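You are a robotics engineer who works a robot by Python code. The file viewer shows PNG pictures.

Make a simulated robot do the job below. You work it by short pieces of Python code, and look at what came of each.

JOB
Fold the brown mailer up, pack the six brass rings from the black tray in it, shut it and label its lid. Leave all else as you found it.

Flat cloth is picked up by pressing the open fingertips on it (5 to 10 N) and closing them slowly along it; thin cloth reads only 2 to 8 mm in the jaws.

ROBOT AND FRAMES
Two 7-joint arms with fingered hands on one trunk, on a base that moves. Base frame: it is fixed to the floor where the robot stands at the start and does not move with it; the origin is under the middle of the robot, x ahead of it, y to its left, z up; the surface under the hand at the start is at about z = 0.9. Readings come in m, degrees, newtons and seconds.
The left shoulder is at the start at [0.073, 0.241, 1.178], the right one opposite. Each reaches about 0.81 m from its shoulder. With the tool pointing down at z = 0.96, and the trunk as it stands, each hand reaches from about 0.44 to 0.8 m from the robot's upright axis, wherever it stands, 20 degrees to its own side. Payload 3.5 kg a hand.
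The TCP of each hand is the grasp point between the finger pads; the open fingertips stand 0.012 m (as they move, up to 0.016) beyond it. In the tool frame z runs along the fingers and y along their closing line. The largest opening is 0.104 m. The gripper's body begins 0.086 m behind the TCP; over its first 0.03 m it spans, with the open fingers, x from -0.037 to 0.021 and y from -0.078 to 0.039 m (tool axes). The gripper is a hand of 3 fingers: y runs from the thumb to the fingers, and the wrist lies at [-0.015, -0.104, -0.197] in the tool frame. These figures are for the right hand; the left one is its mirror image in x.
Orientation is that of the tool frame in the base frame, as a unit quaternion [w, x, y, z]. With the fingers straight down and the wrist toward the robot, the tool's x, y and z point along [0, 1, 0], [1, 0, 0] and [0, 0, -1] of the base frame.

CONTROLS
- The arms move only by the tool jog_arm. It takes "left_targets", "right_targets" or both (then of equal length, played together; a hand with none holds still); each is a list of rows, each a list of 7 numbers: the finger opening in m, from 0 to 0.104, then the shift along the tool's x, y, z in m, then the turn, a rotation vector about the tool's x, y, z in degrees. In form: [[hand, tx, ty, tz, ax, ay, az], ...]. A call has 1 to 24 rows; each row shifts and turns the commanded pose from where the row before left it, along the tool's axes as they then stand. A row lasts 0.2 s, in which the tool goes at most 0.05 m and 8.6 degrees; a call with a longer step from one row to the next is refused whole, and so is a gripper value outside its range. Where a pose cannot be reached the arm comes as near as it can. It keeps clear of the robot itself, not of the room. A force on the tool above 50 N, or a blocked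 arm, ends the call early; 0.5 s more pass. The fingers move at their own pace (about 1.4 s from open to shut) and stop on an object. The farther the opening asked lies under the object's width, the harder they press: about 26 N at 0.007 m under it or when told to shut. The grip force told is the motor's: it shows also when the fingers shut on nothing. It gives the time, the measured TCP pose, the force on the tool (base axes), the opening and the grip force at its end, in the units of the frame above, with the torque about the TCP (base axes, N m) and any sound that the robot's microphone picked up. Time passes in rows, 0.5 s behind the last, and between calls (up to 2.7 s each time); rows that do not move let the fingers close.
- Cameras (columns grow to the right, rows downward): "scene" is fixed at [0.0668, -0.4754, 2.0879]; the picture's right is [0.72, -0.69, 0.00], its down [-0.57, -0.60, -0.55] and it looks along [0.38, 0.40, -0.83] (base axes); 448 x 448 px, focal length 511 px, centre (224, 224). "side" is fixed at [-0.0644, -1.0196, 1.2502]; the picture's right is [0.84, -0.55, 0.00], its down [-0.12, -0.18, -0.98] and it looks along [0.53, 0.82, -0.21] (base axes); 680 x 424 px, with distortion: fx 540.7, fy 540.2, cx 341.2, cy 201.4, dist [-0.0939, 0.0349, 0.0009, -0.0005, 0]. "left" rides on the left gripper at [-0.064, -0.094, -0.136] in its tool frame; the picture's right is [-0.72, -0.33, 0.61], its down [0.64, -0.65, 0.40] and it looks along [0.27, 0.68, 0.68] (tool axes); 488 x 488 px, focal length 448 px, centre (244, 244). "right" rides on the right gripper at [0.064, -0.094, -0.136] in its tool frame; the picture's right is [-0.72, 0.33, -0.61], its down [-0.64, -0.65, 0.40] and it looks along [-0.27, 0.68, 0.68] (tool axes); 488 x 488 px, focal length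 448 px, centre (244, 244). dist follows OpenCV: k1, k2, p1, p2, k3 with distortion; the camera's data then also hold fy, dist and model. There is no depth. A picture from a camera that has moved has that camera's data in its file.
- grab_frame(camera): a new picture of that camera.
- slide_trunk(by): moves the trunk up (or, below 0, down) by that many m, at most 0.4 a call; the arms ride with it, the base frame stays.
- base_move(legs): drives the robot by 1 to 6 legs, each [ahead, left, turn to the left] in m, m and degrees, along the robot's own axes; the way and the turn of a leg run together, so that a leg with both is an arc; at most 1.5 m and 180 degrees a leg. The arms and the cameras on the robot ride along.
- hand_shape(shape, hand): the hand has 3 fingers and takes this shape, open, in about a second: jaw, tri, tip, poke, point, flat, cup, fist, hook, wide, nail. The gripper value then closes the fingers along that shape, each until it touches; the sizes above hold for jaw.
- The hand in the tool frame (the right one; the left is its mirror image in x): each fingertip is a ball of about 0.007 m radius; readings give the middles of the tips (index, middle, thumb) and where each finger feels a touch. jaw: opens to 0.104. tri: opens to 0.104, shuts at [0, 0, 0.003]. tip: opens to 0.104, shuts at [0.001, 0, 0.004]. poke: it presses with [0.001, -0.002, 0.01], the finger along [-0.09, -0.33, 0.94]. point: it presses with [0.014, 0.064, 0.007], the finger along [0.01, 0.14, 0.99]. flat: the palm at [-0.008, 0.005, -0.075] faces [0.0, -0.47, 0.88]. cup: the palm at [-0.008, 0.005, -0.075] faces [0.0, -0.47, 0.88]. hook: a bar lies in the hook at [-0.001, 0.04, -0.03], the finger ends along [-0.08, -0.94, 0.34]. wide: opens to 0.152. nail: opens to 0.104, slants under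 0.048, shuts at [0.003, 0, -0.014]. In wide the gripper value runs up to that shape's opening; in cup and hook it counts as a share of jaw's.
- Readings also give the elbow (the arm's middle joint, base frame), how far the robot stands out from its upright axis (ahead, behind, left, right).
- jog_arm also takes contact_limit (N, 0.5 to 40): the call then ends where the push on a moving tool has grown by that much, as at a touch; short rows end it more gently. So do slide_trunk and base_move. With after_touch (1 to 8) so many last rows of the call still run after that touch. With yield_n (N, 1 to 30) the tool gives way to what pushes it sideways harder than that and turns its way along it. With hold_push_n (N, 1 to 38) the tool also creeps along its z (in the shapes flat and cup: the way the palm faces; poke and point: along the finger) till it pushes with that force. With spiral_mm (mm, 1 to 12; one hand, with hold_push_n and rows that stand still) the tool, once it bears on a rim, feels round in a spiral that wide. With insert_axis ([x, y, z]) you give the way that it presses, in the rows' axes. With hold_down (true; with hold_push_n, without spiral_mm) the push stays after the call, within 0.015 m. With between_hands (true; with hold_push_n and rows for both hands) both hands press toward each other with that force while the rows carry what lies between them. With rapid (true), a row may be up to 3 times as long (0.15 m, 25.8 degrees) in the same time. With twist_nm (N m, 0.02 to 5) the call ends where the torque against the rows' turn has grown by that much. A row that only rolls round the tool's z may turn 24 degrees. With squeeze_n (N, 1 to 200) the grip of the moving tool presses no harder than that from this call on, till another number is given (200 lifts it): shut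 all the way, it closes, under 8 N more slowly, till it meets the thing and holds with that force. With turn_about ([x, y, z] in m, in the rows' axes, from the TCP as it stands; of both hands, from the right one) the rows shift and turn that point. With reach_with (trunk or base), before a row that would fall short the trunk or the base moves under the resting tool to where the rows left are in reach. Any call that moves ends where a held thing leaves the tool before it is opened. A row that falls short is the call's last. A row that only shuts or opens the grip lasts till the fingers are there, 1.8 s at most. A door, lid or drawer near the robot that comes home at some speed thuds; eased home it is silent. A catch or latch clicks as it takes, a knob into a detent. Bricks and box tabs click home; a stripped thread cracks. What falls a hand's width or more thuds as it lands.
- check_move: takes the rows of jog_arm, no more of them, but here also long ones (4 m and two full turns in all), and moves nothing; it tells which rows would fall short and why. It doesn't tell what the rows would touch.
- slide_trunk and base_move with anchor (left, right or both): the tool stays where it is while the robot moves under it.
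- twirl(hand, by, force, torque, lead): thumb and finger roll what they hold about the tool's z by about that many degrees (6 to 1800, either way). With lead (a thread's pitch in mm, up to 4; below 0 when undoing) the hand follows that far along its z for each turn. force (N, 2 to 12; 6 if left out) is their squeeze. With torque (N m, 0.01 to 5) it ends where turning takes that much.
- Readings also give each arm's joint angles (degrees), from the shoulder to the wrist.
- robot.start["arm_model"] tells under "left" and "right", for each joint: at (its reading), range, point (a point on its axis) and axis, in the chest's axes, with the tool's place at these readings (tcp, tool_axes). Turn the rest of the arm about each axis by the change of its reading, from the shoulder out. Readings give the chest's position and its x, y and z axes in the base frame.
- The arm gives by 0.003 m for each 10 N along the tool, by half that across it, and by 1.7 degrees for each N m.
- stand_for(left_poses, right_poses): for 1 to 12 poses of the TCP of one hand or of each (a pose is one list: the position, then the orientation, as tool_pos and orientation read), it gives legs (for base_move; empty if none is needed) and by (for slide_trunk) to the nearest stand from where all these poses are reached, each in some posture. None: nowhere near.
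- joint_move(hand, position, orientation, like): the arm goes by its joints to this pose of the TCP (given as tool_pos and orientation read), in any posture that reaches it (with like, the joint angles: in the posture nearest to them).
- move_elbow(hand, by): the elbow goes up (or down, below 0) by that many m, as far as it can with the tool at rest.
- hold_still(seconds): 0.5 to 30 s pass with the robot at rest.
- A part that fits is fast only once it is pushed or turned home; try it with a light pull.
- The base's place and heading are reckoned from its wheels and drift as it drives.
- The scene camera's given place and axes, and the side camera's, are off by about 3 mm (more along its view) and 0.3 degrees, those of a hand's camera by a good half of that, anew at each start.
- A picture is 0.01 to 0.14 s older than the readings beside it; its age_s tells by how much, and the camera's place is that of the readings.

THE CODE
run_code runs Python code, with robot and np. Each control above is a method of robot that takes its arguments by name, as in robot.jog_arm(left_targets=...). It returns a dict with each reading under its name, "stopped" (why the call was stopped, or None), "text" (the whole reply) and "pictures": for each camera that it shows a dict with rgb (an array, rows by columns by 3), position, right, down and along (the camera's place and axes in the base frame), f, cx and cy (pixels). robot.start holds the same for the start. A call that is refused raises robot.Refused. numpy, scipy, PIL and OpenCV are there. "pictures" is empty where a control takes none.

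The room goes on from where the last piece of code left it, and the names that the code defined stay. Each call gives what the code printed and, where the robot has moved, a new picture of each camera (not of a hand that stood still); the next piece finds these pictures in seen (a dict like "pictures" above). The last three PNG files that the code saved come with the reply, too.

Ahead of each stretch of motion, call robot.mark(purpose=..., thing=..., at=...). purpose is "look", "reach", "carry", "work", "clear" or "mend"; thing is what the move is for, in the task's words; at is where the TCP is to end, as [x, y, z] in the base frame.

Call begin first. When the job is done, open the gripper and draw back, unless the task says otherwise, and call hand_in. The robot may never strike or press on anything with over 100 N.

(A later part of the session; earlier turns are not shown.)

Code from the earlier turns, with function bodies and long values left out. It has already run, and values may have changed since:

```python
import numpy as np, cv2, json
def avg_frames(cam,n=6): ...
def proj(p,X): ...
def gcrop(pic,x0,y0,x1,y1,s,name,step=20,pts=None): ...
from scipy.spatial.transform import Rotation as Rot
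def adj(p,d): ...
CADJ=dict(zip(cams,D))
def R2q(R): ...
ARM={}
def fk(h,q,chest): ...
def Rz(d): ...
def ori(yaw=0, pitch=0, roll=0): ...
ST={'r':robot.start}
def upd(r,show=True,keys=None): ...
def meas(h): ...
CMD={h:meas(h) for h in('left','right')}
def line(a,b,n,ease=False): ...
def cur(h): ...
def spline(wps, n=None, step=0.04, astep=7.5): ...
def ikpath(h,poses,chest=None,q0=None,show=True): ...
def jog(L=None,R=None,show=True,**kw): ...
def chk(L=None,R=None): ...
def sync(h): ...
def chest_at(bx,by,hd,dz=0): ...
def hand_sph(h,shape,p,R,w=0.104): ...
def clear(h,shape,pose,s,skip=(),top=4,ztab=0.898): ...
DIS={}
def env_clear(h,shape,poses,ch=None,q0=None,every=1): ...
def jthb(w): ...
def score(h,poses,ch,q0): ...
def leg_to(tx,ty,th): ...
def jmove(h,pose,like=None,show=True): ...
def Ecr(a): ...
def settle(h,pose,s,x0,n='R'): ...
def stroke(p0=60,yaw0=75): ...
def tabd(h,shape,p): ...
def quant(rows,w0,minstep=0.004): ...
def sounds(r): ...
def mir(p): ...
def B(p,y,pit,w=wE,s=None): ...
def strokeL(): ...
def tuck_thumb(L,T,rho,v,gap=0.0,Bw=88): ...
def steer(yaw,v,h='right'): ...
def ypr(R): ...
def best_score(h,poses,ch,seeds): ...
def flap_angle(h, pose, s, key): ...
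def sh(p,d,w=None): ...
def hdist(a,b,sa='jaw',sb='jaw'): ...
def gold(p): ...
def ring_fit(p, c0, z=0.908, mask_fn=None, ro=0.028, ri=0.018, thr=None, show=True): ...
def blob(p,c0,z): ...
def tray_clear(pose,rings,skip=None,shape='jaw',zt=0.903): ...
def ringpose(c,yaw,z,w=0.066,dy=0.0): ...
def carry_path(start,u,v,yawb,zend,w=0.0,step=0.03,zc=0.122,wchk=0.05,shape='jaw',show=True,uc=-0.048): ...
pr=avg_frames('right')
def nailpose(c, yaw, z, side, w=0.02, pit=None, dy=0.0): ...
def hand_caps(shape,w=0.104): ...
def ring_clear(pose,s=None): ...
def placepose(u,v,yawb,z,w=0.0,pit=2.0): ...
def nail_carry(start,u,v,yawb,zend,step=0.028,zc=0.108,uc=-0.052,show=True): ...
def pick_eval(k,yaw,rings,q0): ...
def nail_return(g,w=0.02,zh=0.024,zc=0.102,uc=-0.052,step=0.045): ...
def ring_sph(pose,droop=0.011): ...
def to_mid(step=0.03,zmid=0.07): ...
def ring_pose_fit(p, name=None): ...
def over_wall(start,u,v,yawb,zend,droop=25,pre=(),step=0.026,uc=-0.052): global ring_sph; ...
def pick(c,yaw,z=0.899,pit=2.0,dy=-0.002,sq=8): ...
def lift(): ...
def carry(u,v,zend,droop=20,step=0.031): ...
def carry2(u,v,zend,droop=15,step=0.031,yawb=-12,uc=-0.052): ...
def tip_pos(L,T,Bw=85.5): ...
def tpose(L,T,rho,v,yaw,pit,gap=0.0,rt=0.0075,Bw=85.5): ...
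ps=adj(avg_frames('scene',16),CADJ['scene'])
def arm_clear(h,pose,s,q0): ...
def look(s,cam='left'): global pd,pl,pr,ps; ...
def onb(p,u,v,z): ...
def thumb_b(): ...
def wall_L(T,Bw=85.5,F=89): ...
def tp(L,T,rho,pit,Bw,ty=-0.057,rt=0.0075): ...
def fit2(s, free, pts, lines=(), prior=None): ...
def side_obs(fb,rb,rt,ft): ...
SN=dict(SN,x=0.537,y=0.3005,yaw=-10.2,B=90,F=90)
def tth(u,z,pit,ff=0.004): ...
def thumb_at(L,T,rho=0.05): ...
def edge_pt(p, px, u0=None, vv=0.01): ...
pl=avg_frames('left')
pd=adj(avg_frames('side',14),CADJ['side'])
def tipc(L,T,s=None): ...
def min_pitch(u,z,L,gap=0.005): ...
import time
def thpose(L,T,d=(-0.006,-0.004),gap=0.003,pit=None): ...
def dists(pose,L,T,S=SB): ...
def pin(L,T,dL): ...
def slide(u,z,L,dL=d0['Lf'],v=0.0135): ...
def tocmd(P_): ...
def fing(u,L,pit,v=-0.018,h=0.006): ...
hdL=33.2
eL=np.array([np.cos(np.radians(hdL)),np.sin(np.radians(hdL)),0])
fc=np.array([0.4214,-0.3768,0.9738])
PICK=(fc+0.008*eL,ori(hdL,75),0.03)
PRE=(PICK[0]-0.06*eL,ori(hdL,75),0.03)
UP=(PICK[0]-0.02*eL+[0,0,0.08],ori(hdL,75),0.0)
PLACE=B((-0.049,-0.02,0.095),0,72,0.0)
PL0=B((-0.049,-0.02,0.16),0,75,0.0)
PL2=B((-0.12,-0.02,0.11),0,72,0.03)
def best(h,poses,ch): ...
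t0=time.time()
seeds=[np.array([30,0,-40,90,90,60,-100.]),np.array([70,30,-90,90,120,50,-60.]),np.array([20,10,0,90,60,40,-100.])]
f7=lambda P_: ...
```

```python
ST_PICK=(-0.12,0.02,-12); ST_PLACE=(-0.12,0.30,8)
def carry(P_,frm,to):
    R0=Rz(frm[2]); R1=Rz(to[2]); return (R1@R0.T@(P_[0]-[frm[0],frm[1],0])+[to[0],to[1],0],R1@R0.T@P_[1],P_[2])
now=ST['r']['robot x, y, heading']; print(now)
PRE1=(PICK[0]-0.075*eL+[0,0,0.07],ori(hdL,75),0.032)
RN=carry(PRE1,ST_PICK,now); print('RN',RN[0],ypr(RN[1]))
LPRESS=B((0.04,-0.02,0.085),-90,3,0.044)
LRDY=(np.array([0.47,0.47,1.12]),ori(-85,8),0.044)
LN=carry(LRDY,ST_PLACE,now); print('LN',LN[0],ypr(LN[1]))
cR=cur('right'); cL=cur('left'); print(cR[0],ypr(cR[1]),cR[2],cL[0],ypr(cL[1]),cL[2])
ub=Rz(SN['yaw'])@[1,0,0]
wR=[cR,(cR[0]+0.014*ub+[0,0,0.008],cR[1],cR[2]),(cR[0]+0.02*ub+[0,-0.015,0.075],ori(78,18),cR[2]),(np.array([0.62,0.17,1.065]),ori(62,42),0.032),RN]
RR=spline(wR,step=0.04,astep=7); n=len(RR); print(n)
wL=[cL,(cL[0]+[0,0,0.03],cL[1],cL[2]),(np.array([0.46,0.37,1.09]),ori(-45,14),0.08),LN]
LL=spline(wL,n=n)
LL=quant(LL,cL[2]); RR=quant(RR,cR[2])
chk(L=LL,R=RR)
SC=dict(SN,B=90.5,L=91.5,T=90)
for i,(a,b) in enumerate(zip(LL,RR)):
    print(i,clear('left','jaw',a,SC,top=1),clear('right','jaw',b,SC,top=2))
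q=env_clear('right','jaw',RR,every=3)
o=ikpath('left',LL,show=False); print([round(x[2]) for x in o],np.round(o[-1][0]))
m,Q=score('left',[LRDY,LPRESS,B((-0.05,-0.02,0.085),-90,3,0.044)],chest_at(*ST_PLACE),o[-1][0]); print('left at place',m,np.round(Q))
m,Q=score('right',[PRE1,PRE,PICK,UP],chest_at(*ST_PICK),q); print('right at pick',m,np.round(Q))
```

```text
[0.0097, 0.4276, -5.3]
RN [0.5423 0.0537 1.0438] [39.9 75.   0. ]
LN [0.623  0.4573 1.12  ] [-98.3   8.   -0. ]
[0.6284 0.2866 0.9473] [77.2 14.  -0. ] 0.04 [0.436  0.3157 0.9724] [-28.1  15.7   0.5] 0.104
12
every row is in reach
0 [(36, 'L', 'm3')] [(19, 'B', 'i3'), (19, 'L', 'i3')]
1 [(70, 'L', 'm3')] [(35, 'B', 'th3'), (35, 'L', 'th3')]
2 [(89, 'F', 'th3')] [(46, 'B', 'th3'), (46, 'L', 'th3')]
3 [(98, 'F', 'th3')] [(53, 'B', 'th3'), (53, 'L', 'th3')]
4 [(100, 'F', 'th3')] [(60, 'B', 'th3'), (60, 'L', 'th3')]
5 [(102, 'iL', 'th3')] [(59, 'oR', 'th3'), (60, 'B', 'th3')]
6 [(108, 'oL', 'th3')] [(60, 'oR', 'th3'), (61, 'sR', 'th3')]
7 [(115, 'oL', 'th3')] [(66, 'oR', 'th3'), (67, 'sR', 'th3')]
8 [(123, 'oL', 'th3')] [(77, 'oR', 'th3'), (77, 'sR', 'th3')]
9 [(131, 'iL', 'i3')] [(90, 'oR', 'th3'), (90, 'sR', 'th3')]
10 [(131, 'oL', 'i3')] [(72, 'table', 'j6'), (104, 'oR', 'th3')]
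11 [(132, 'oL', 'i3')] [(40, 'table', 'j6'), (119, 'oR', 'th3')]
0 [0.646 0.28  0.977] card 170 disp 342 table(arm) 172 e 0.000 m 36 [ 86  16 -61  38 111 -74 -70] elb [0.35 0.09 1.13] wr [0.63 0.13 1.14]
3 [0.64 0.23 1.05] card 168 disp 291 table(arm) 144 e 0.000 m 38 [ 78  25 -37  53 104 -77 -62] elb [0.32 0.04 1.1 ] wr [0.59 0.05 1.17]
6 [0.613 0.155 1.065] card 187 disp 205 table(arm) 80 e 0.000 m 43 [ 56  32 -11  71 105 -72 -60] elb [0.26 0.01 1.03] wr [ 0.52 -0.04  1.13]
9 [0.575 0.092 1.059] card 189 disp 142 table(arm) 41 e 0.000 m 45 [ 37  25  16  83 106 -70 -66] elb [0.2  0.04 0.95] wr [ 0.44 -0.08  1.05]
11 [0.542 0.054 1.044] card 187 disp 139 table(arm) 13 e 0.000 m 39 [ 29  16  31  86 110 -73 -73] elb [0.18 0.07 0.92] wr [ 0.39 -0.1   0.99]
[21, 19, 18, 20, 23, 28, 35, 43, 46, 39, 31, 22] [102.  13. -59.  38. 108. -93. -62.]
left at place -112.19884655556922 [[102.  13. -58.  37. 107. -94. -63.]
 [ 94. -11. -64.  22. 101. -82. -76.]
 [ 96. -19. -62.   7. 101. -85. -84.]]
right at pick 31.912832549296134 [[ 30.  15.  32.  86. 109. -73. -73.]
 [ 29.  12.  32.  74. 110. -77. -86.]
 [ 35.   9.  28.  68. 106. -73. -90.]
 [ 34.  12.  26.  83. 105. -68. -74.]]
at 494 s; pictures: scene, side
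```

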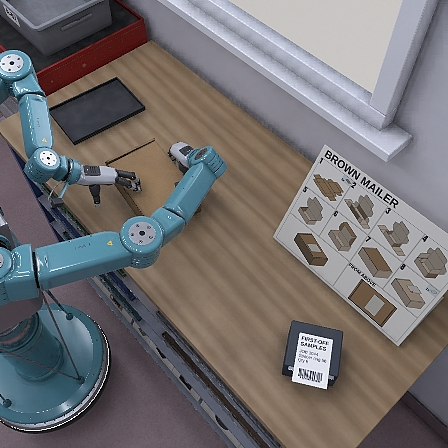

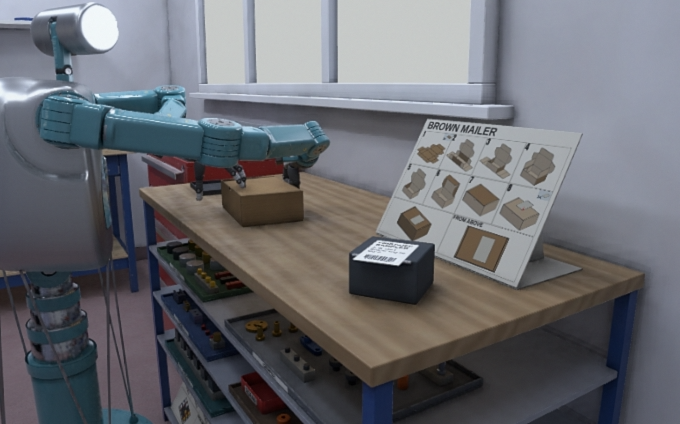

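```python
qL0=np.array(ST['r']['left_joint angles'],float)
tipc0=np.array([0,0.007,0.004])
for stand in[(-0.05,0.30,0),(-0.05,0.34,0),(-0.08,0.34,0),(-0.08,0.36,-5),(-0.08,0.3,5),(-0.05,0.27,5)]:
    ch=chest_at(*stand); mR,QR=score('right',[PL0,PLACE,PL2],ch,[30,0,-40,90,90,60,-100.])
    out=[]
    for yw in(-30,-45,-60,-75,-90):
        for pit in(10,25,40):
            Pp=[B((0.04,-0.02,0.13),yw,pit,0.0),B((0.04,-0.02,0.085),yw,pit,0.0),B((-0.045,-0.02,0.085),yw,pit,0.0)]
            m,Q=score('left',Pp,ch,qL0)
            if m>8: out.append((yw,pit,round(m)))
    print(stand,'right',round(mR),out)
```

```text
(-0.05, 0.3, 0) right 22 [(-30, 10, 39), (-30, 25, 30), (-30, 40, 26), (-45, 10, 39), (-45, 25, 15), (-45, 40, 34), (-60, 10, 35), (-60, 25, 27), (-60, 40, 46), (-75, 10, 26), (-75, 25, 36), (-75, 40, 38)]
(-0.05, 0.34, 0) right 26 [(-30, 10, 33), (-30, 25, 34), (-30, 40, 30), (-45, 10, 33), (-45, 25, 15), (-45, 40, 37), (-60, 10, 28), (-60, 25, 26), (-60, 40, 43), (-75, 10, 17), (-75, 25, 29), (-75, 40, 32)]
(-0.08, 0.34, 0) right 28 [(-30, 10, 29), (-30, 25, 38), (-30, 40, 37), (-45, 10, 27), (-45, 25, 15), (-45, 40, 43), (-60, 10, 20), (-60, 25, 32), (-60, 40, 37)]
(-0.08, 0.36, -5) right 27 [(-30, 10, 35), (-30, 25, 38), (-30, 40, 33), (-45, 10, 34), (-45, 25, 12), (-45, 40, 40), (-60, 10, 28), (-60, 25, 26), (-60, 40, 44), (-75, 25, 25), (-75, 40, 27)]
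(-0.08, 0.3, 5) right 24 [(-30, 10, 27), (-30, 25, 36), (-30, 40, 39), (-45, 10, 24), (-45, 25, 21), (-45, 40, 39), (-60, 10, 9), (-60, 25, 27), (-60, 40, 32)]
(-0.05, 0.27, 5) right 20 [(-30, 10, 36), (-30, 25, 33), (-30, 40, 30), (-45, 10, 35), (-45, 25, 18), (-45, 40, 39), (-60, 10, 29), (-60, 25, 34), (-60, 40, 43), (-75, 10, 13), (-75, 25, 26), (-75, 40, 25)]
at 494 s; pictures: none, as the robot has not moved
```

```python
ST_PICK=(-0.09,0.02,-12); ST_PLACE=(-0.05,0.33,0)
PRE1=(PICK[0]-0.075*eL+[0,0,0.09],ori(hdL,66),0.032)
RN=carry(PRE1,ST_PICK,now); print('RN',RN[0],ypr(RN[1]))
LRDY=(np.array([0.50,0.43,1.10]),ori(-65,12),0.044)
LN=carry(LRDY,ST_PLACE,now); print('LN',LN[0],ypr(LN[1]))
wR=[cR,(cR[0]+0.014*ub+[0,0,0.008],cR[1],cR[2]),(cR[0]+0.02*ub+[0,-0.015,0.075],ori(78,18),cR[2]),(np.array([0.61,0.16,1.07]),ori(60,40),0.032),RN]
RR=spline(wR,step=0.04,astep=7); n=len(RR); print(n)
wL=[cL,(cL[0]+[0,0,0.03],cL[1],cL[2]),(np.array([0.46,0.36,1.075]),ori(-42,14),0.08),LN]
LL=spline(wL,n=n)
LL=quant(LL,cL[2]); RR=quant(RR,cR[2])
c=chk(L=LL,R=RR)
print([ (clear('left','jaw',a,SC,top=1)[0][0],clear('right','jaw',b,SC,top=1)[0][0]) for a,b in zip(LL,RR)])
q=env_clear('right','jaw',RR,every=4)
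m,Q=score('right',[PRE1,PRE,PICK,UP],chest_at(*ST_PICK),q); print('right at pick',m,np.round(Q))
if 'every row is in reach' in c['text']:
    robot.mark(purpose='clear',thing='shut mailer',at=[float(v) for v in RN[0]])
    r=jog(L=LL,R=RR)
    look(SC,'left')
```

```text
RN [0.5125 0.0502 1.0638] [39.9 66.   0. ]
LN [0.5666 0.4764 1.1   ] [-70.3  12.    0. ]
11
every row is in reach
[(26, 19), (50, 35), (72, 47), (81, 55), (84, 62), (86, 63), (88, 69), (92, 82), (101, 99), (113, 117), (116, 95)]
0 [0.646 0.28  0.977] card 170 disp 342 table(arm) 172 e 0.000 m 36 [ 86  16 -61  38 111 -74 -70] elb [0.35 0.1  1.13] wr [0.63 0.13 1.14]
4 [0.626 0.196 1.064] card 186 disp 261 table(arm) 122 e 0.000 m 41 [ 71  32 -29  64 104 -74 -57] elb [0.29 0.01 1.08] wr [0.56 0.01 1.17]
8 [0.562 0.095 1.069] card 205 disp 168 table(arm) 69 e 0.000 m 48 [ 36  33  10  89 105 -67 -57] elb [0.19 0.   0.97] wr [ 0.43 -0.08  1.1 ]
10 [0.513 0.05  1.064] card 221 disp 164 table(arm) 56 e 0.000 m 46 [ 23  24  29  98 107 -68 -60] elb [0.14 0.04 0.92] wr [ 0.35 -0.1   1.05]
right at pick 32.25009319361415 [[ 24.  23.  30.  97. 105. -70. -60.]
 [ 24.  13.  33.  80. 112. -77. -84.]
 [ 29.   9.  28.  76. 108. -73. -87.]
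 [ 29.  13.  28.  90. 107. -68. -71.]]
t 496.9 stopped None
  left [0.5662, 0.4772, 1.0995] F [0.1, 0.6, 0.1] w 0.0461 3.8 q [107, 44, -85, 94, 111, -53, -17]
  right [0.5125, 0.0496, 1.0652] F [-1.1, 0.8, -1.3] w 0.0334 0.0 q [11, 56, 5, 98, 154, -41, -88]
  extra {"left joints allow a turn about the tool's z of": [90.0, -200.0], "right joints allow a turn about the tool's z of": [70.0, -140.0]}
   left meas-cmd mm [-0.4  0.8 -0.5] deg [-0.2  0.5 -0.2] tips [[-0.005, 0.0307, 0.0054], [0.0109, 0.0286, 0.0042], [0.0006, -0.0336, 0.0035]]
   right meas-cmd mm [-0.  -0.6  1.4] deg [-0.1 -0.2 -0.1] tips [[0.0063, 0.0246, 0.0038], [-0.0108, 0.0235, 0.0034], [-0.0001, -0.0254, 0.0031]]
at 497 s; pictures: scene, right, left, side, a.png, b.png, c.png
```

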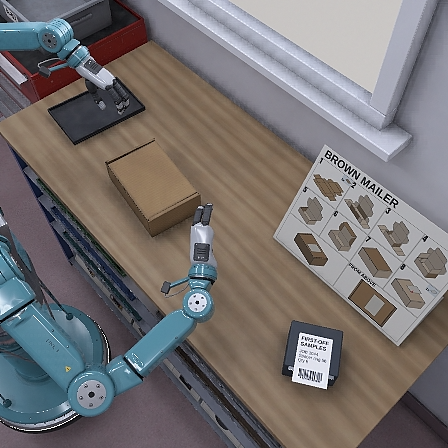

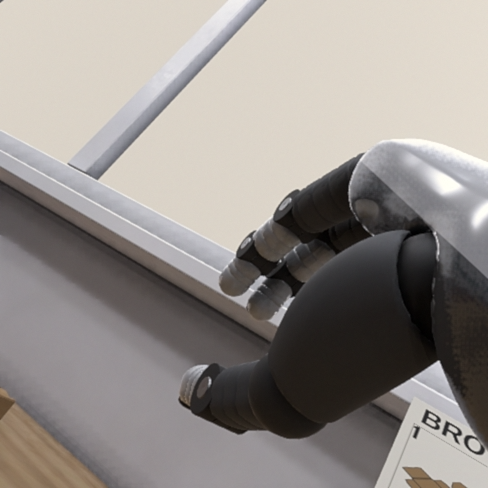

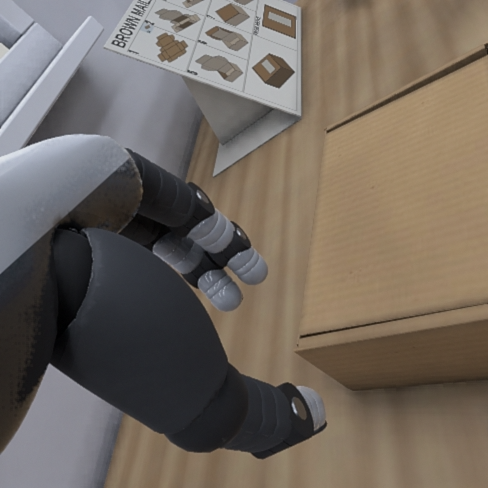

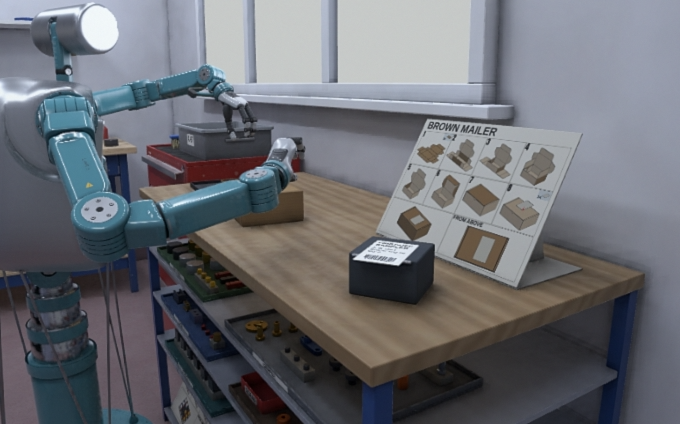

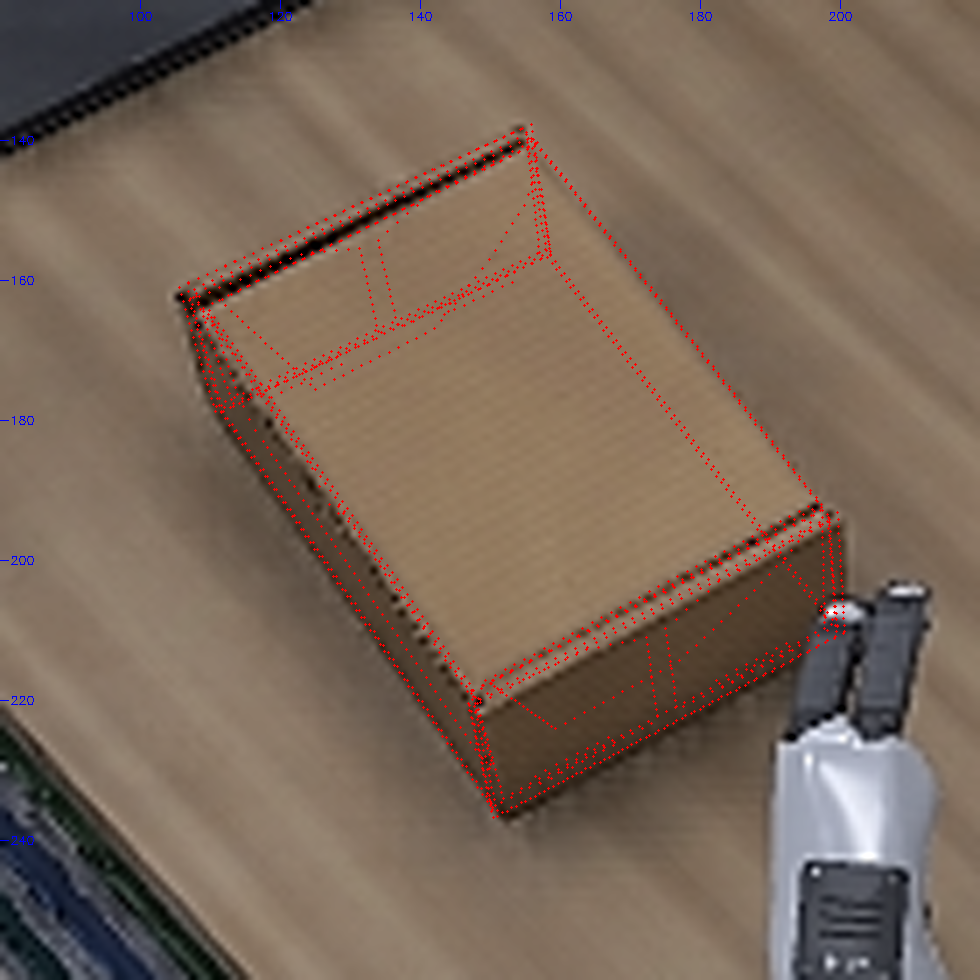

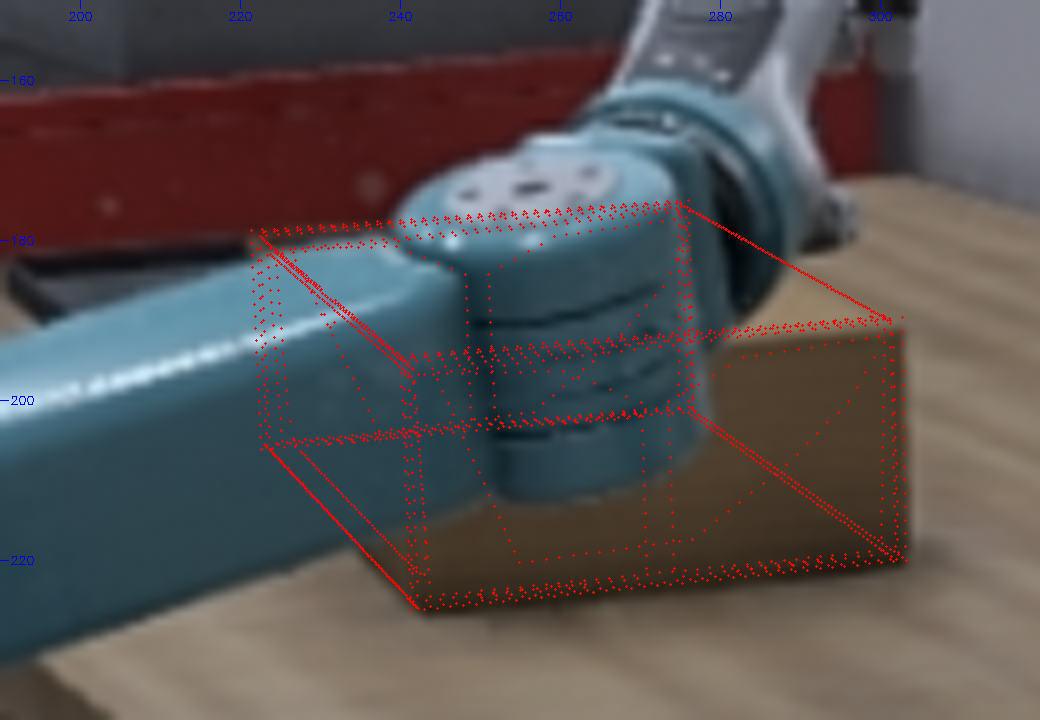

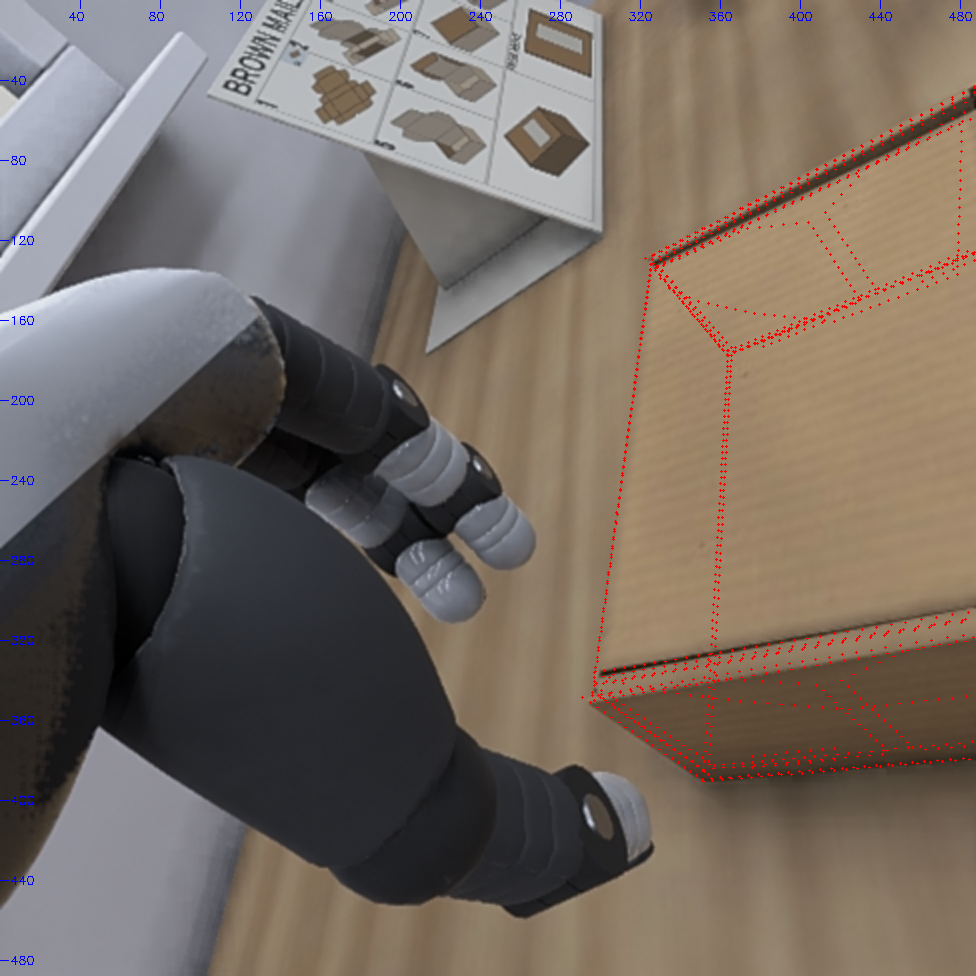

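```python
print({k:v for k,v in ST['r'].items() if 'elbow' in k or 'stand' in k or 'out' in k})
ps_shut,pl_shut=ps,pl
leg=leg_to(*ST_PICK); print(leg)
robot.mark(purpose='reach',thing='label',at=[float(v) for v in PRE1[0]])
r=upd(robot.base_move(legs=[leg])); print(r['robot x, y, heading'])
frm=now; now=r['robot x, y, heading']
for h in('left','right'):
    P_=carry((*CMD[h][:2],0),frm,now); CMD[h]=(P_[0],P_[1]); p,Rm=meas(h); print(h,np.round((p-P_[0])*1e3,1),np.round(np.degrees(Rot.from_matrix(Rm@P_[1].T).as_rotvec()),1))
def lookL():
    global ps,pd,pl,pr
    ps=adj(avg_frames('scene'),CADJ['scene']); pd=adj(avg_frames('side'),CADJ['side']); pr=avg_frames('right')
    p,Rm=meas('right'); T=p+np.array(ST['r']['right_fingertips'])@Rm.T
    X=np.vstack([np.array(list(DIS.values())),T])
    gcrop(ps,240,310,360,448,7,'a.png',step=10,pts=proj(ps,X)); gcrop(pd,300,170,460,320,6,'b.png',step=10,pts=proj(pd,X)); gcrop(pr,0,0,488,488,2,'c.png',step=40,pts=proj(pr,X))
lookL()
```

```text
{'left_elbow': [0.3565, 0.8276, 1.2151], 'right_elbow': [0.0763, -0.0731, 1.0116], "left joints allow a turn about the tool's z of": [90.0, -200.0], "right joints allow a turn about the tool's z of": [70.0, -140.0], 'stands out': [0.587, 0.24, 0.498, 0.57]}
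[-0.037284921763438506, -0.4181966841411441, -6.7]
t 499.8 stopped None
  left [0.4683, 0.0065, 1.1009] F [0.4, -0.8, 0.2] w 0.0434 0.0 q [107, 44, -85, 95, 111, -53, -17]
  right [0.3663, -0.4126, 1.0641] F [-0.8, 0.8, 0.2] w 0.0334 0.0 q [11, 56, 5, 97, 154, -41, -88]
[-0.0873, 0.0215, -12.3]
left [-3.1  4.5  0.9] [-0.1  0.4  0.1]
right [0.5 1.8 0.3] [-0.1 -0.2  0.1]
at 500 s; pictures: scene, right, left, side, a.png, b.png, c.png
```

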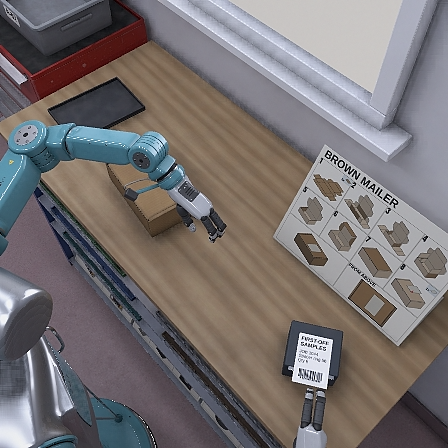

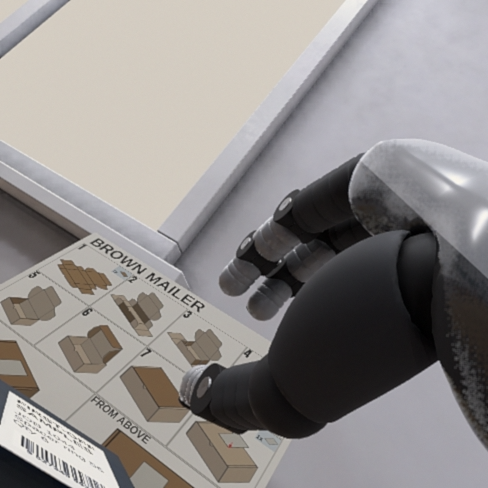

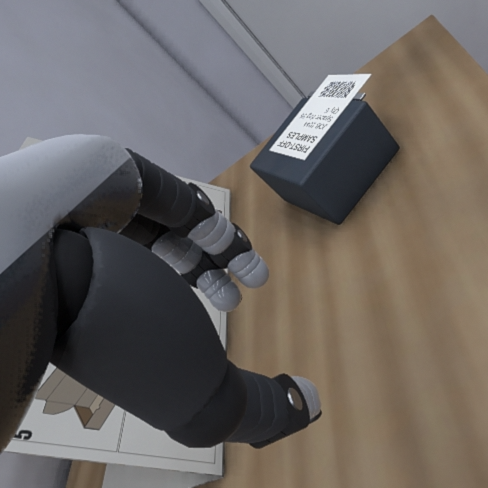

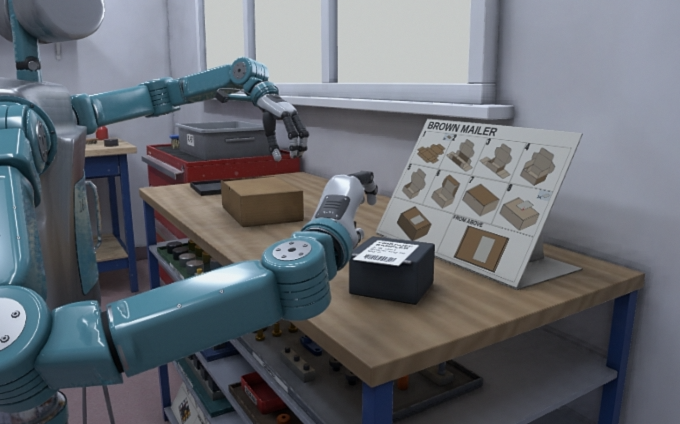

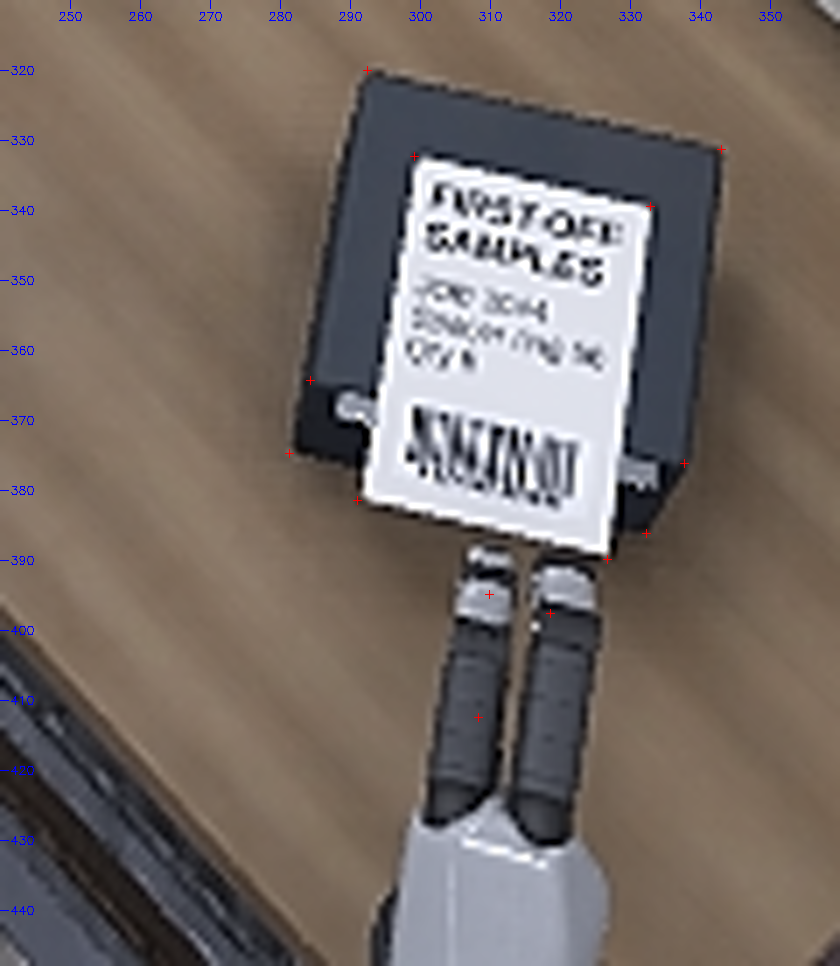

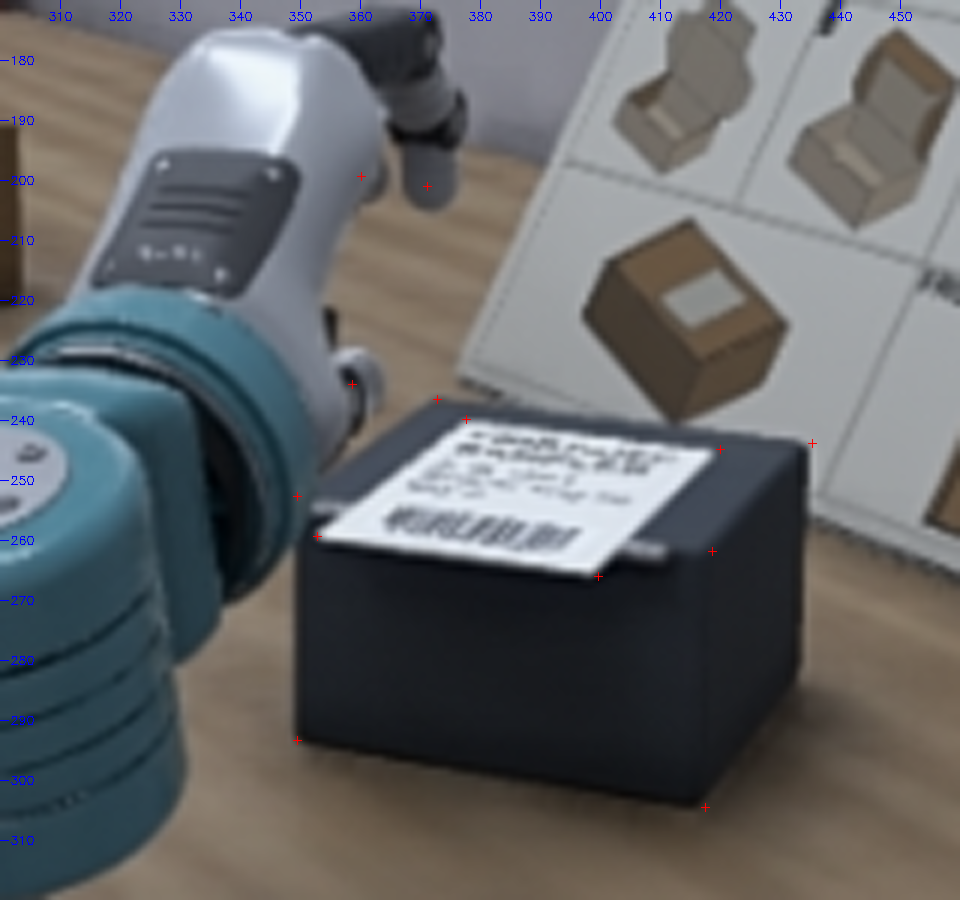

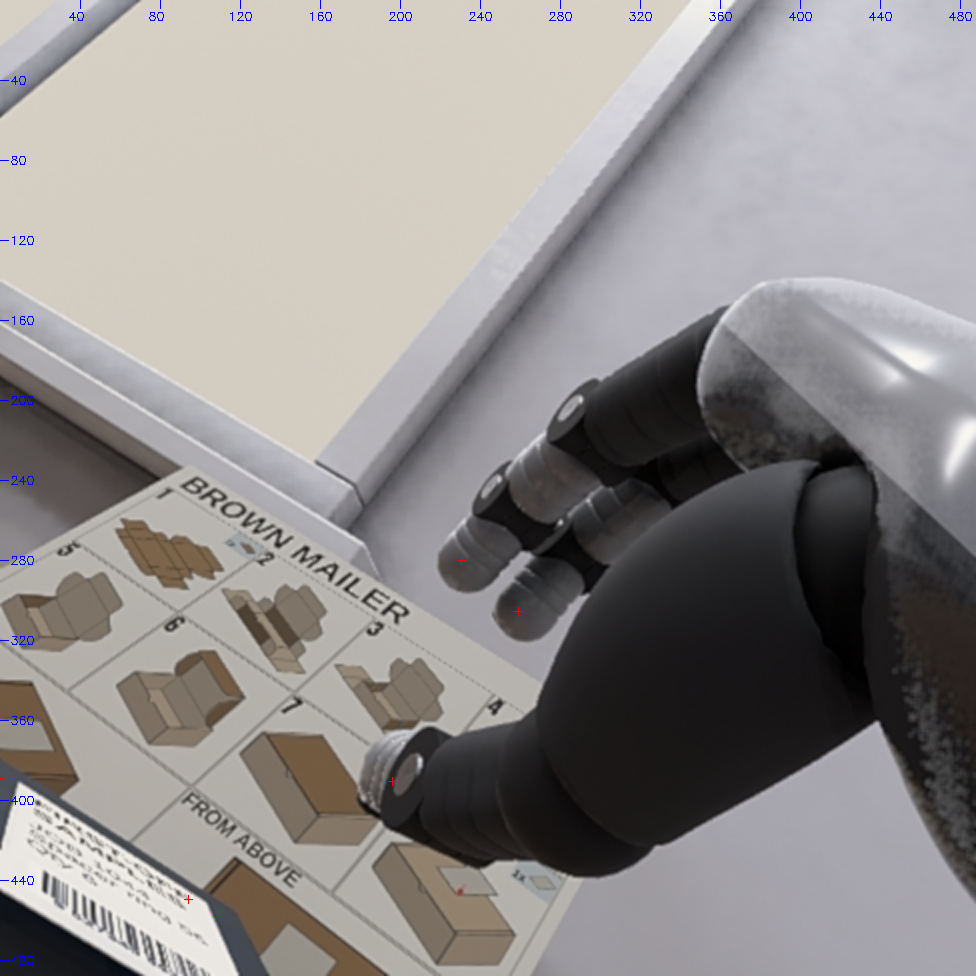

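```python
sync('left')
def tabclr(P_,h='right',w=None):
    C,r_,n=hand_sph(h,'jaw',*P_); ex=0.3195+0.017*C[:,1]
    d=np.where(C[:,0]>ex,C[:,2]-0.8995,np.hypot(C[:,0]-ex,np.maximum(C[:,2]-0.8995,0)))-r_; i=d.argmin()
    Q=(C-[0.496,-0.329,0.936])@Rz(33); dd=np.linalg.norm(np.maximum(np.abs(Q)-[0.054,0.059,0.036],0),axis=1)-r_; j=dd.argmin()
    return round(d[i]*1e3),str(n[i]),round(dd[j]*1e3),str(n[j])
for pit in(65,70,75): print(pit,tabclr((PICK[0],ori(hdL,pit),0.032)),tabclr((PICK[0],ori(hdL,pit),0.0)))
pitP=72
PRE2=(PICK[0]-0.038*eL+[0,0,0.003],ori(hdL,pitP),0.032)
RR=spline([cur('right'),(PICK[0]-0.06*eL+[0,0,0.025],ori(hdL,71),0.032),PRE2],step=0.025)
full=RR+line(PRE2,(PICK[0],PRE2[1],0.032),2)+line((PICK[0],PRE2[1],0.032),(PICK[0]-0.03*eL+[0,0,0.08],PRE2[1],0.032),3)
chk(R=full); print([tabclr(P_) for P_ in full])
q=env_clear('right','jaw',full,every=2)
```

```text
65 (32, 'j6', 18, 'm3') (32, 'j6', 14, 'm3')
70 (18, 'j6', 20, 'm3') (18, 'j6', 15, 'm3')
75 (6, 'j6', 21, 'th3') (6, 'j6', 15, 'm3')
every row is in reach
[(105, 'th3', 105, 'th3'), (81, 'th1', 92, 'th3'), (59, 'th1', 77, 'm3'), (37, 'wrist', 52, 'm3'), (27, 'j6', 35, 'm3'), (13, 'j6', 20, 'm3'), (36, 'j6', 33, 'th3'), (61, 'j6', 52, 'th3'), (87, 'j6', 76, 'th3')]
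0 [ 0.368 -0.413  1.037] card 321 disp 75 table(arm) 116 e 0.000 m 42 [ 17  31  21  94 122 -60 -72] elb [-0.04 -0.4   0.93] wr [ 0.19 -0.55  1.01]
2 [ 0.38  -0.404  0.994] card 288 disp 49 table(arm) 71 e 0.000 m 39 [ 23  16  30  86 111 -73 -78] elb [ 0.01 -0.34  0.91] wr [ 0.2  -0.54  0.96]
4 [ 0.412 -0.383  0.975] card 251 disp 10 table(arm) 32 e 0.000 m 35 [ 27  12  28  80 108 -73 -83] elb [ 0.03 -0.33  0.91] wr [ 0.24 -0.52  0.94]
6 [ 0.42  -0.378  1.   ] card 256 disp 1 table(arm) 41 e 0.000 m 35 [ 28  12  27  83 107 -70 -79] elb [ 0.04 -0.33  0.91] wr [ 0.24 -0.51  0.96]
8 [ 0.403 -0.389  1.054] card 297 disp 54 table(arm) 92 e 0.000 m 39 [ 28  16  28  92 106 -69 -68] elb [ 0.03 -0.35  0.92] wr [ 0.23 -0.52  1.02]
at 500 s; pictures: scene, side
```

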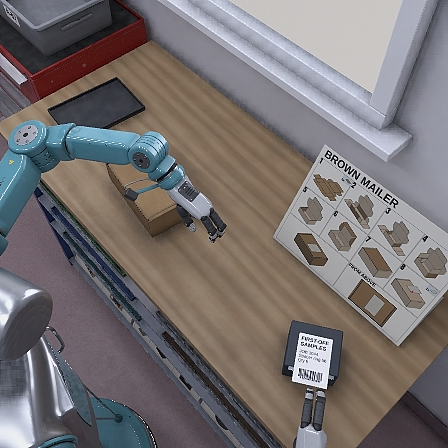

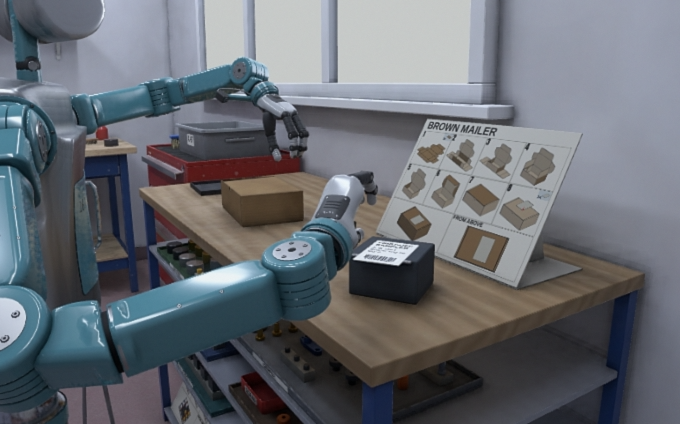

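```python
pitP=68
PRE2=(PICK[0]-0.036*eL+[0,0,0.003],ori(hdL,pitP),0.032)
RR=spline([cur('right'),(PICK[0]-0.058*eL+[0,0,0.025],ori(hdL,67.5),0.032),PRE2],step=0.025)
robot.mark(purpose='reach',thing='label',at=[float(v) for v in PICK[0]])
r=jog(R=RR)
lookL()
```

```text
t 501.0 stopped None
  left [0.4683, 0.0063, 1.1009] F [-1.1, 0.4, 0.4] w 0.0434 0.2 q [108, 44, -85, 95, 111, -53, -17]
  right [0.399, -0.3917, 0.9764] F [1.1, 0.5, -0.5] w 0.032 0.0 q [18, 36, 5, 84, 138, -53, -93]
  extra {"right joints allow a turn about the tool's z of": [80.0, -120.0]}
   right meas-cmd mm [ 1.   0.4 -0.4] deg [ 0.1 -0.1  0.1] tips [[0.0064, 0.0238, 0.0035], [-0.0108, 0.0232, 0.0045], [0.0006, -0.0242, 0.0035]]
at 501 s; pictures: scene, right, side, a.png, b.png, c.png
```

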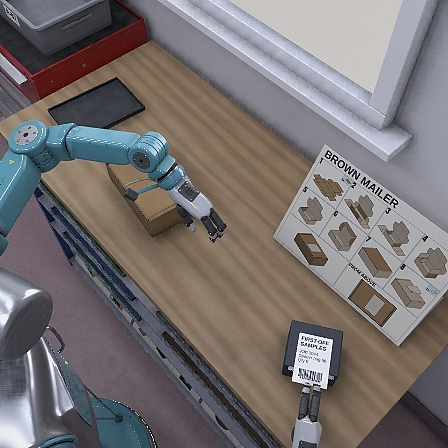

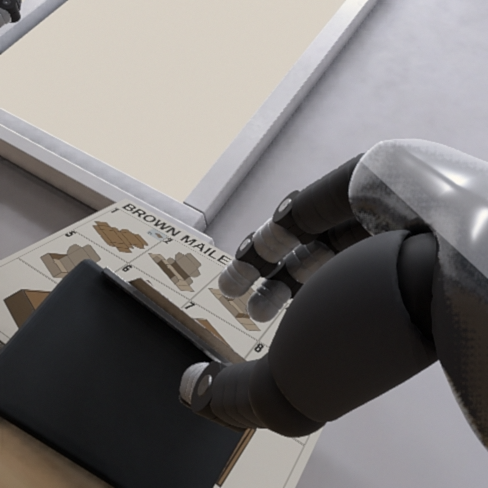

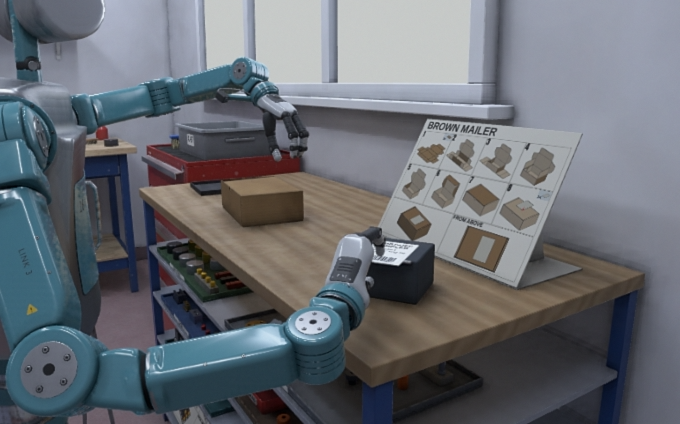

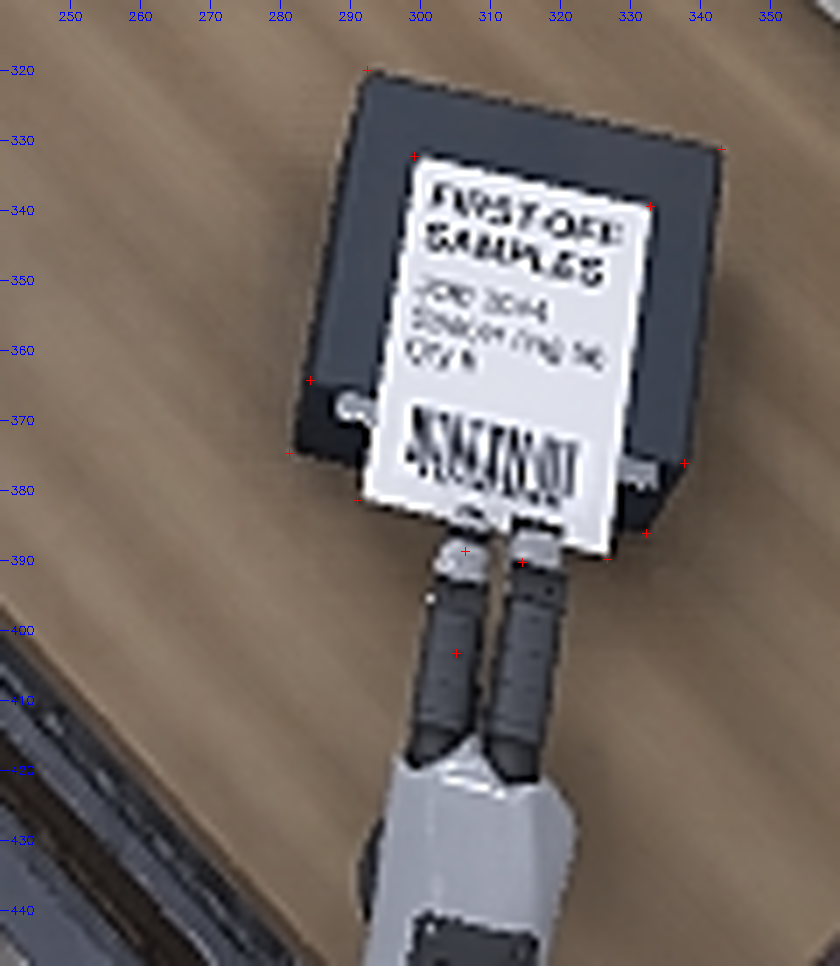

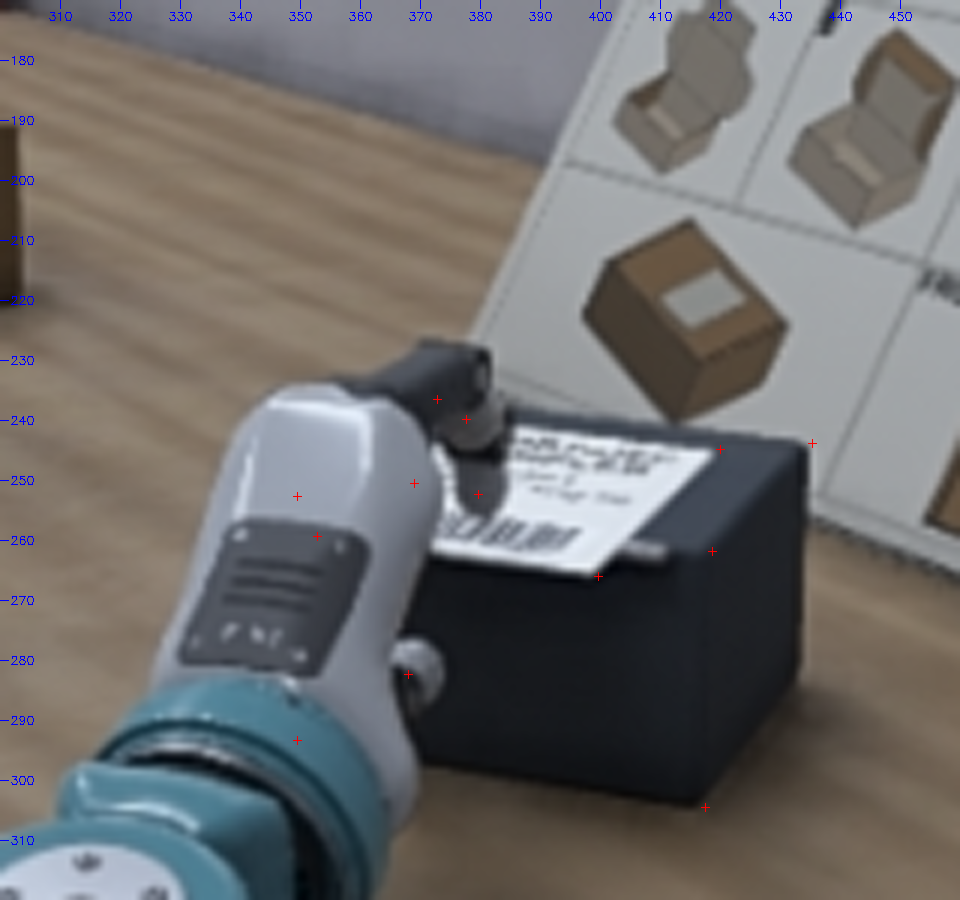

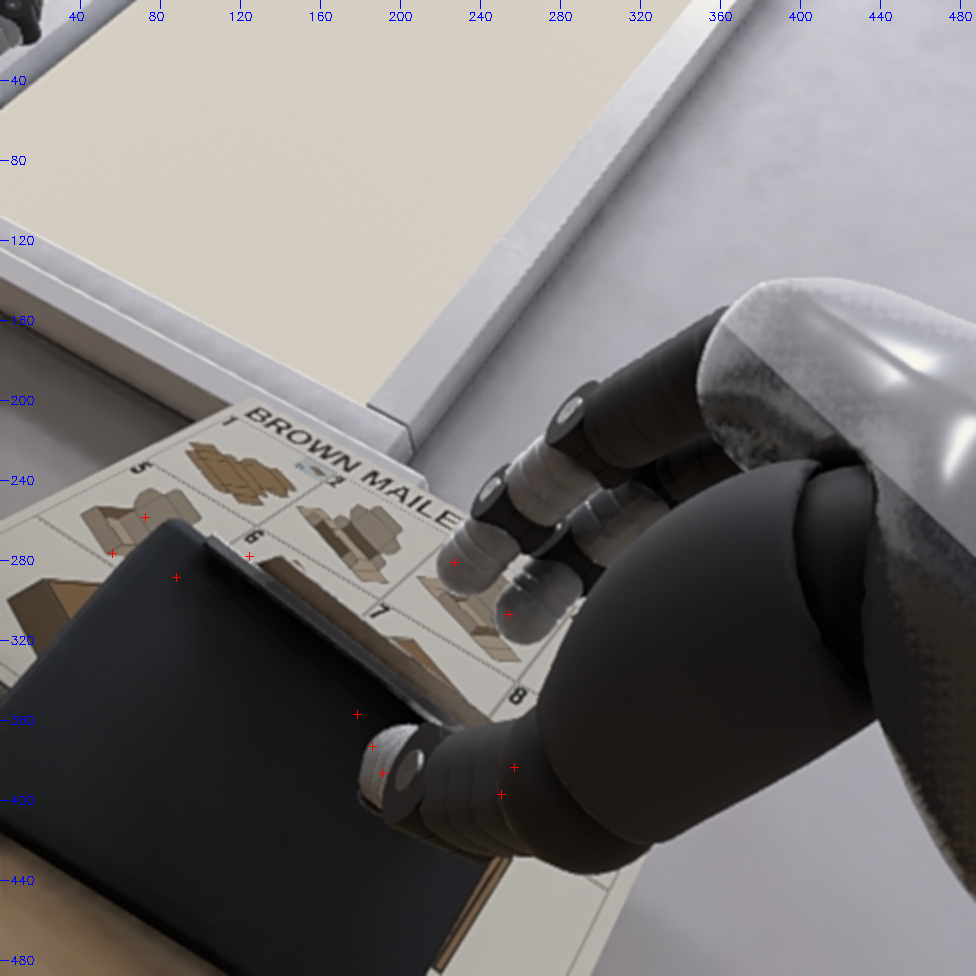

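```python
r=upd(robot.hold_still(seconds=0.5),False) if False else ST['r']
pr=avg_frames('right'); p,Rm=meas('right')
print('cam in tool',np.round(Rm.T@(pr['position']-p),4),np.round(Rm.T@pr['along'],3),np.round(Rm.T@pr['right'],3))
im=np.clip(255*(pr['rgb']/255.)**0.6,0,255).astype(np.uint8)
T=p+np.array(ST['r']['right_fingertips'])@Rm.T
gcrop(im,70,240,300,420,4.5,'a.png',step=10,pts=proj(pr,np.vstack([T,DIS['lFL'],DIS['dFL']])))
gcrop(im,80,250,170,320,11,'b.png',step=10)
```

```text
cam in tool [ 0.0633 -0.0938 -0.1366] [-0.272  0.683  0.678] [-0.717  0.327 -0.616]
at 501 s; pictures: a.png, b.png
```

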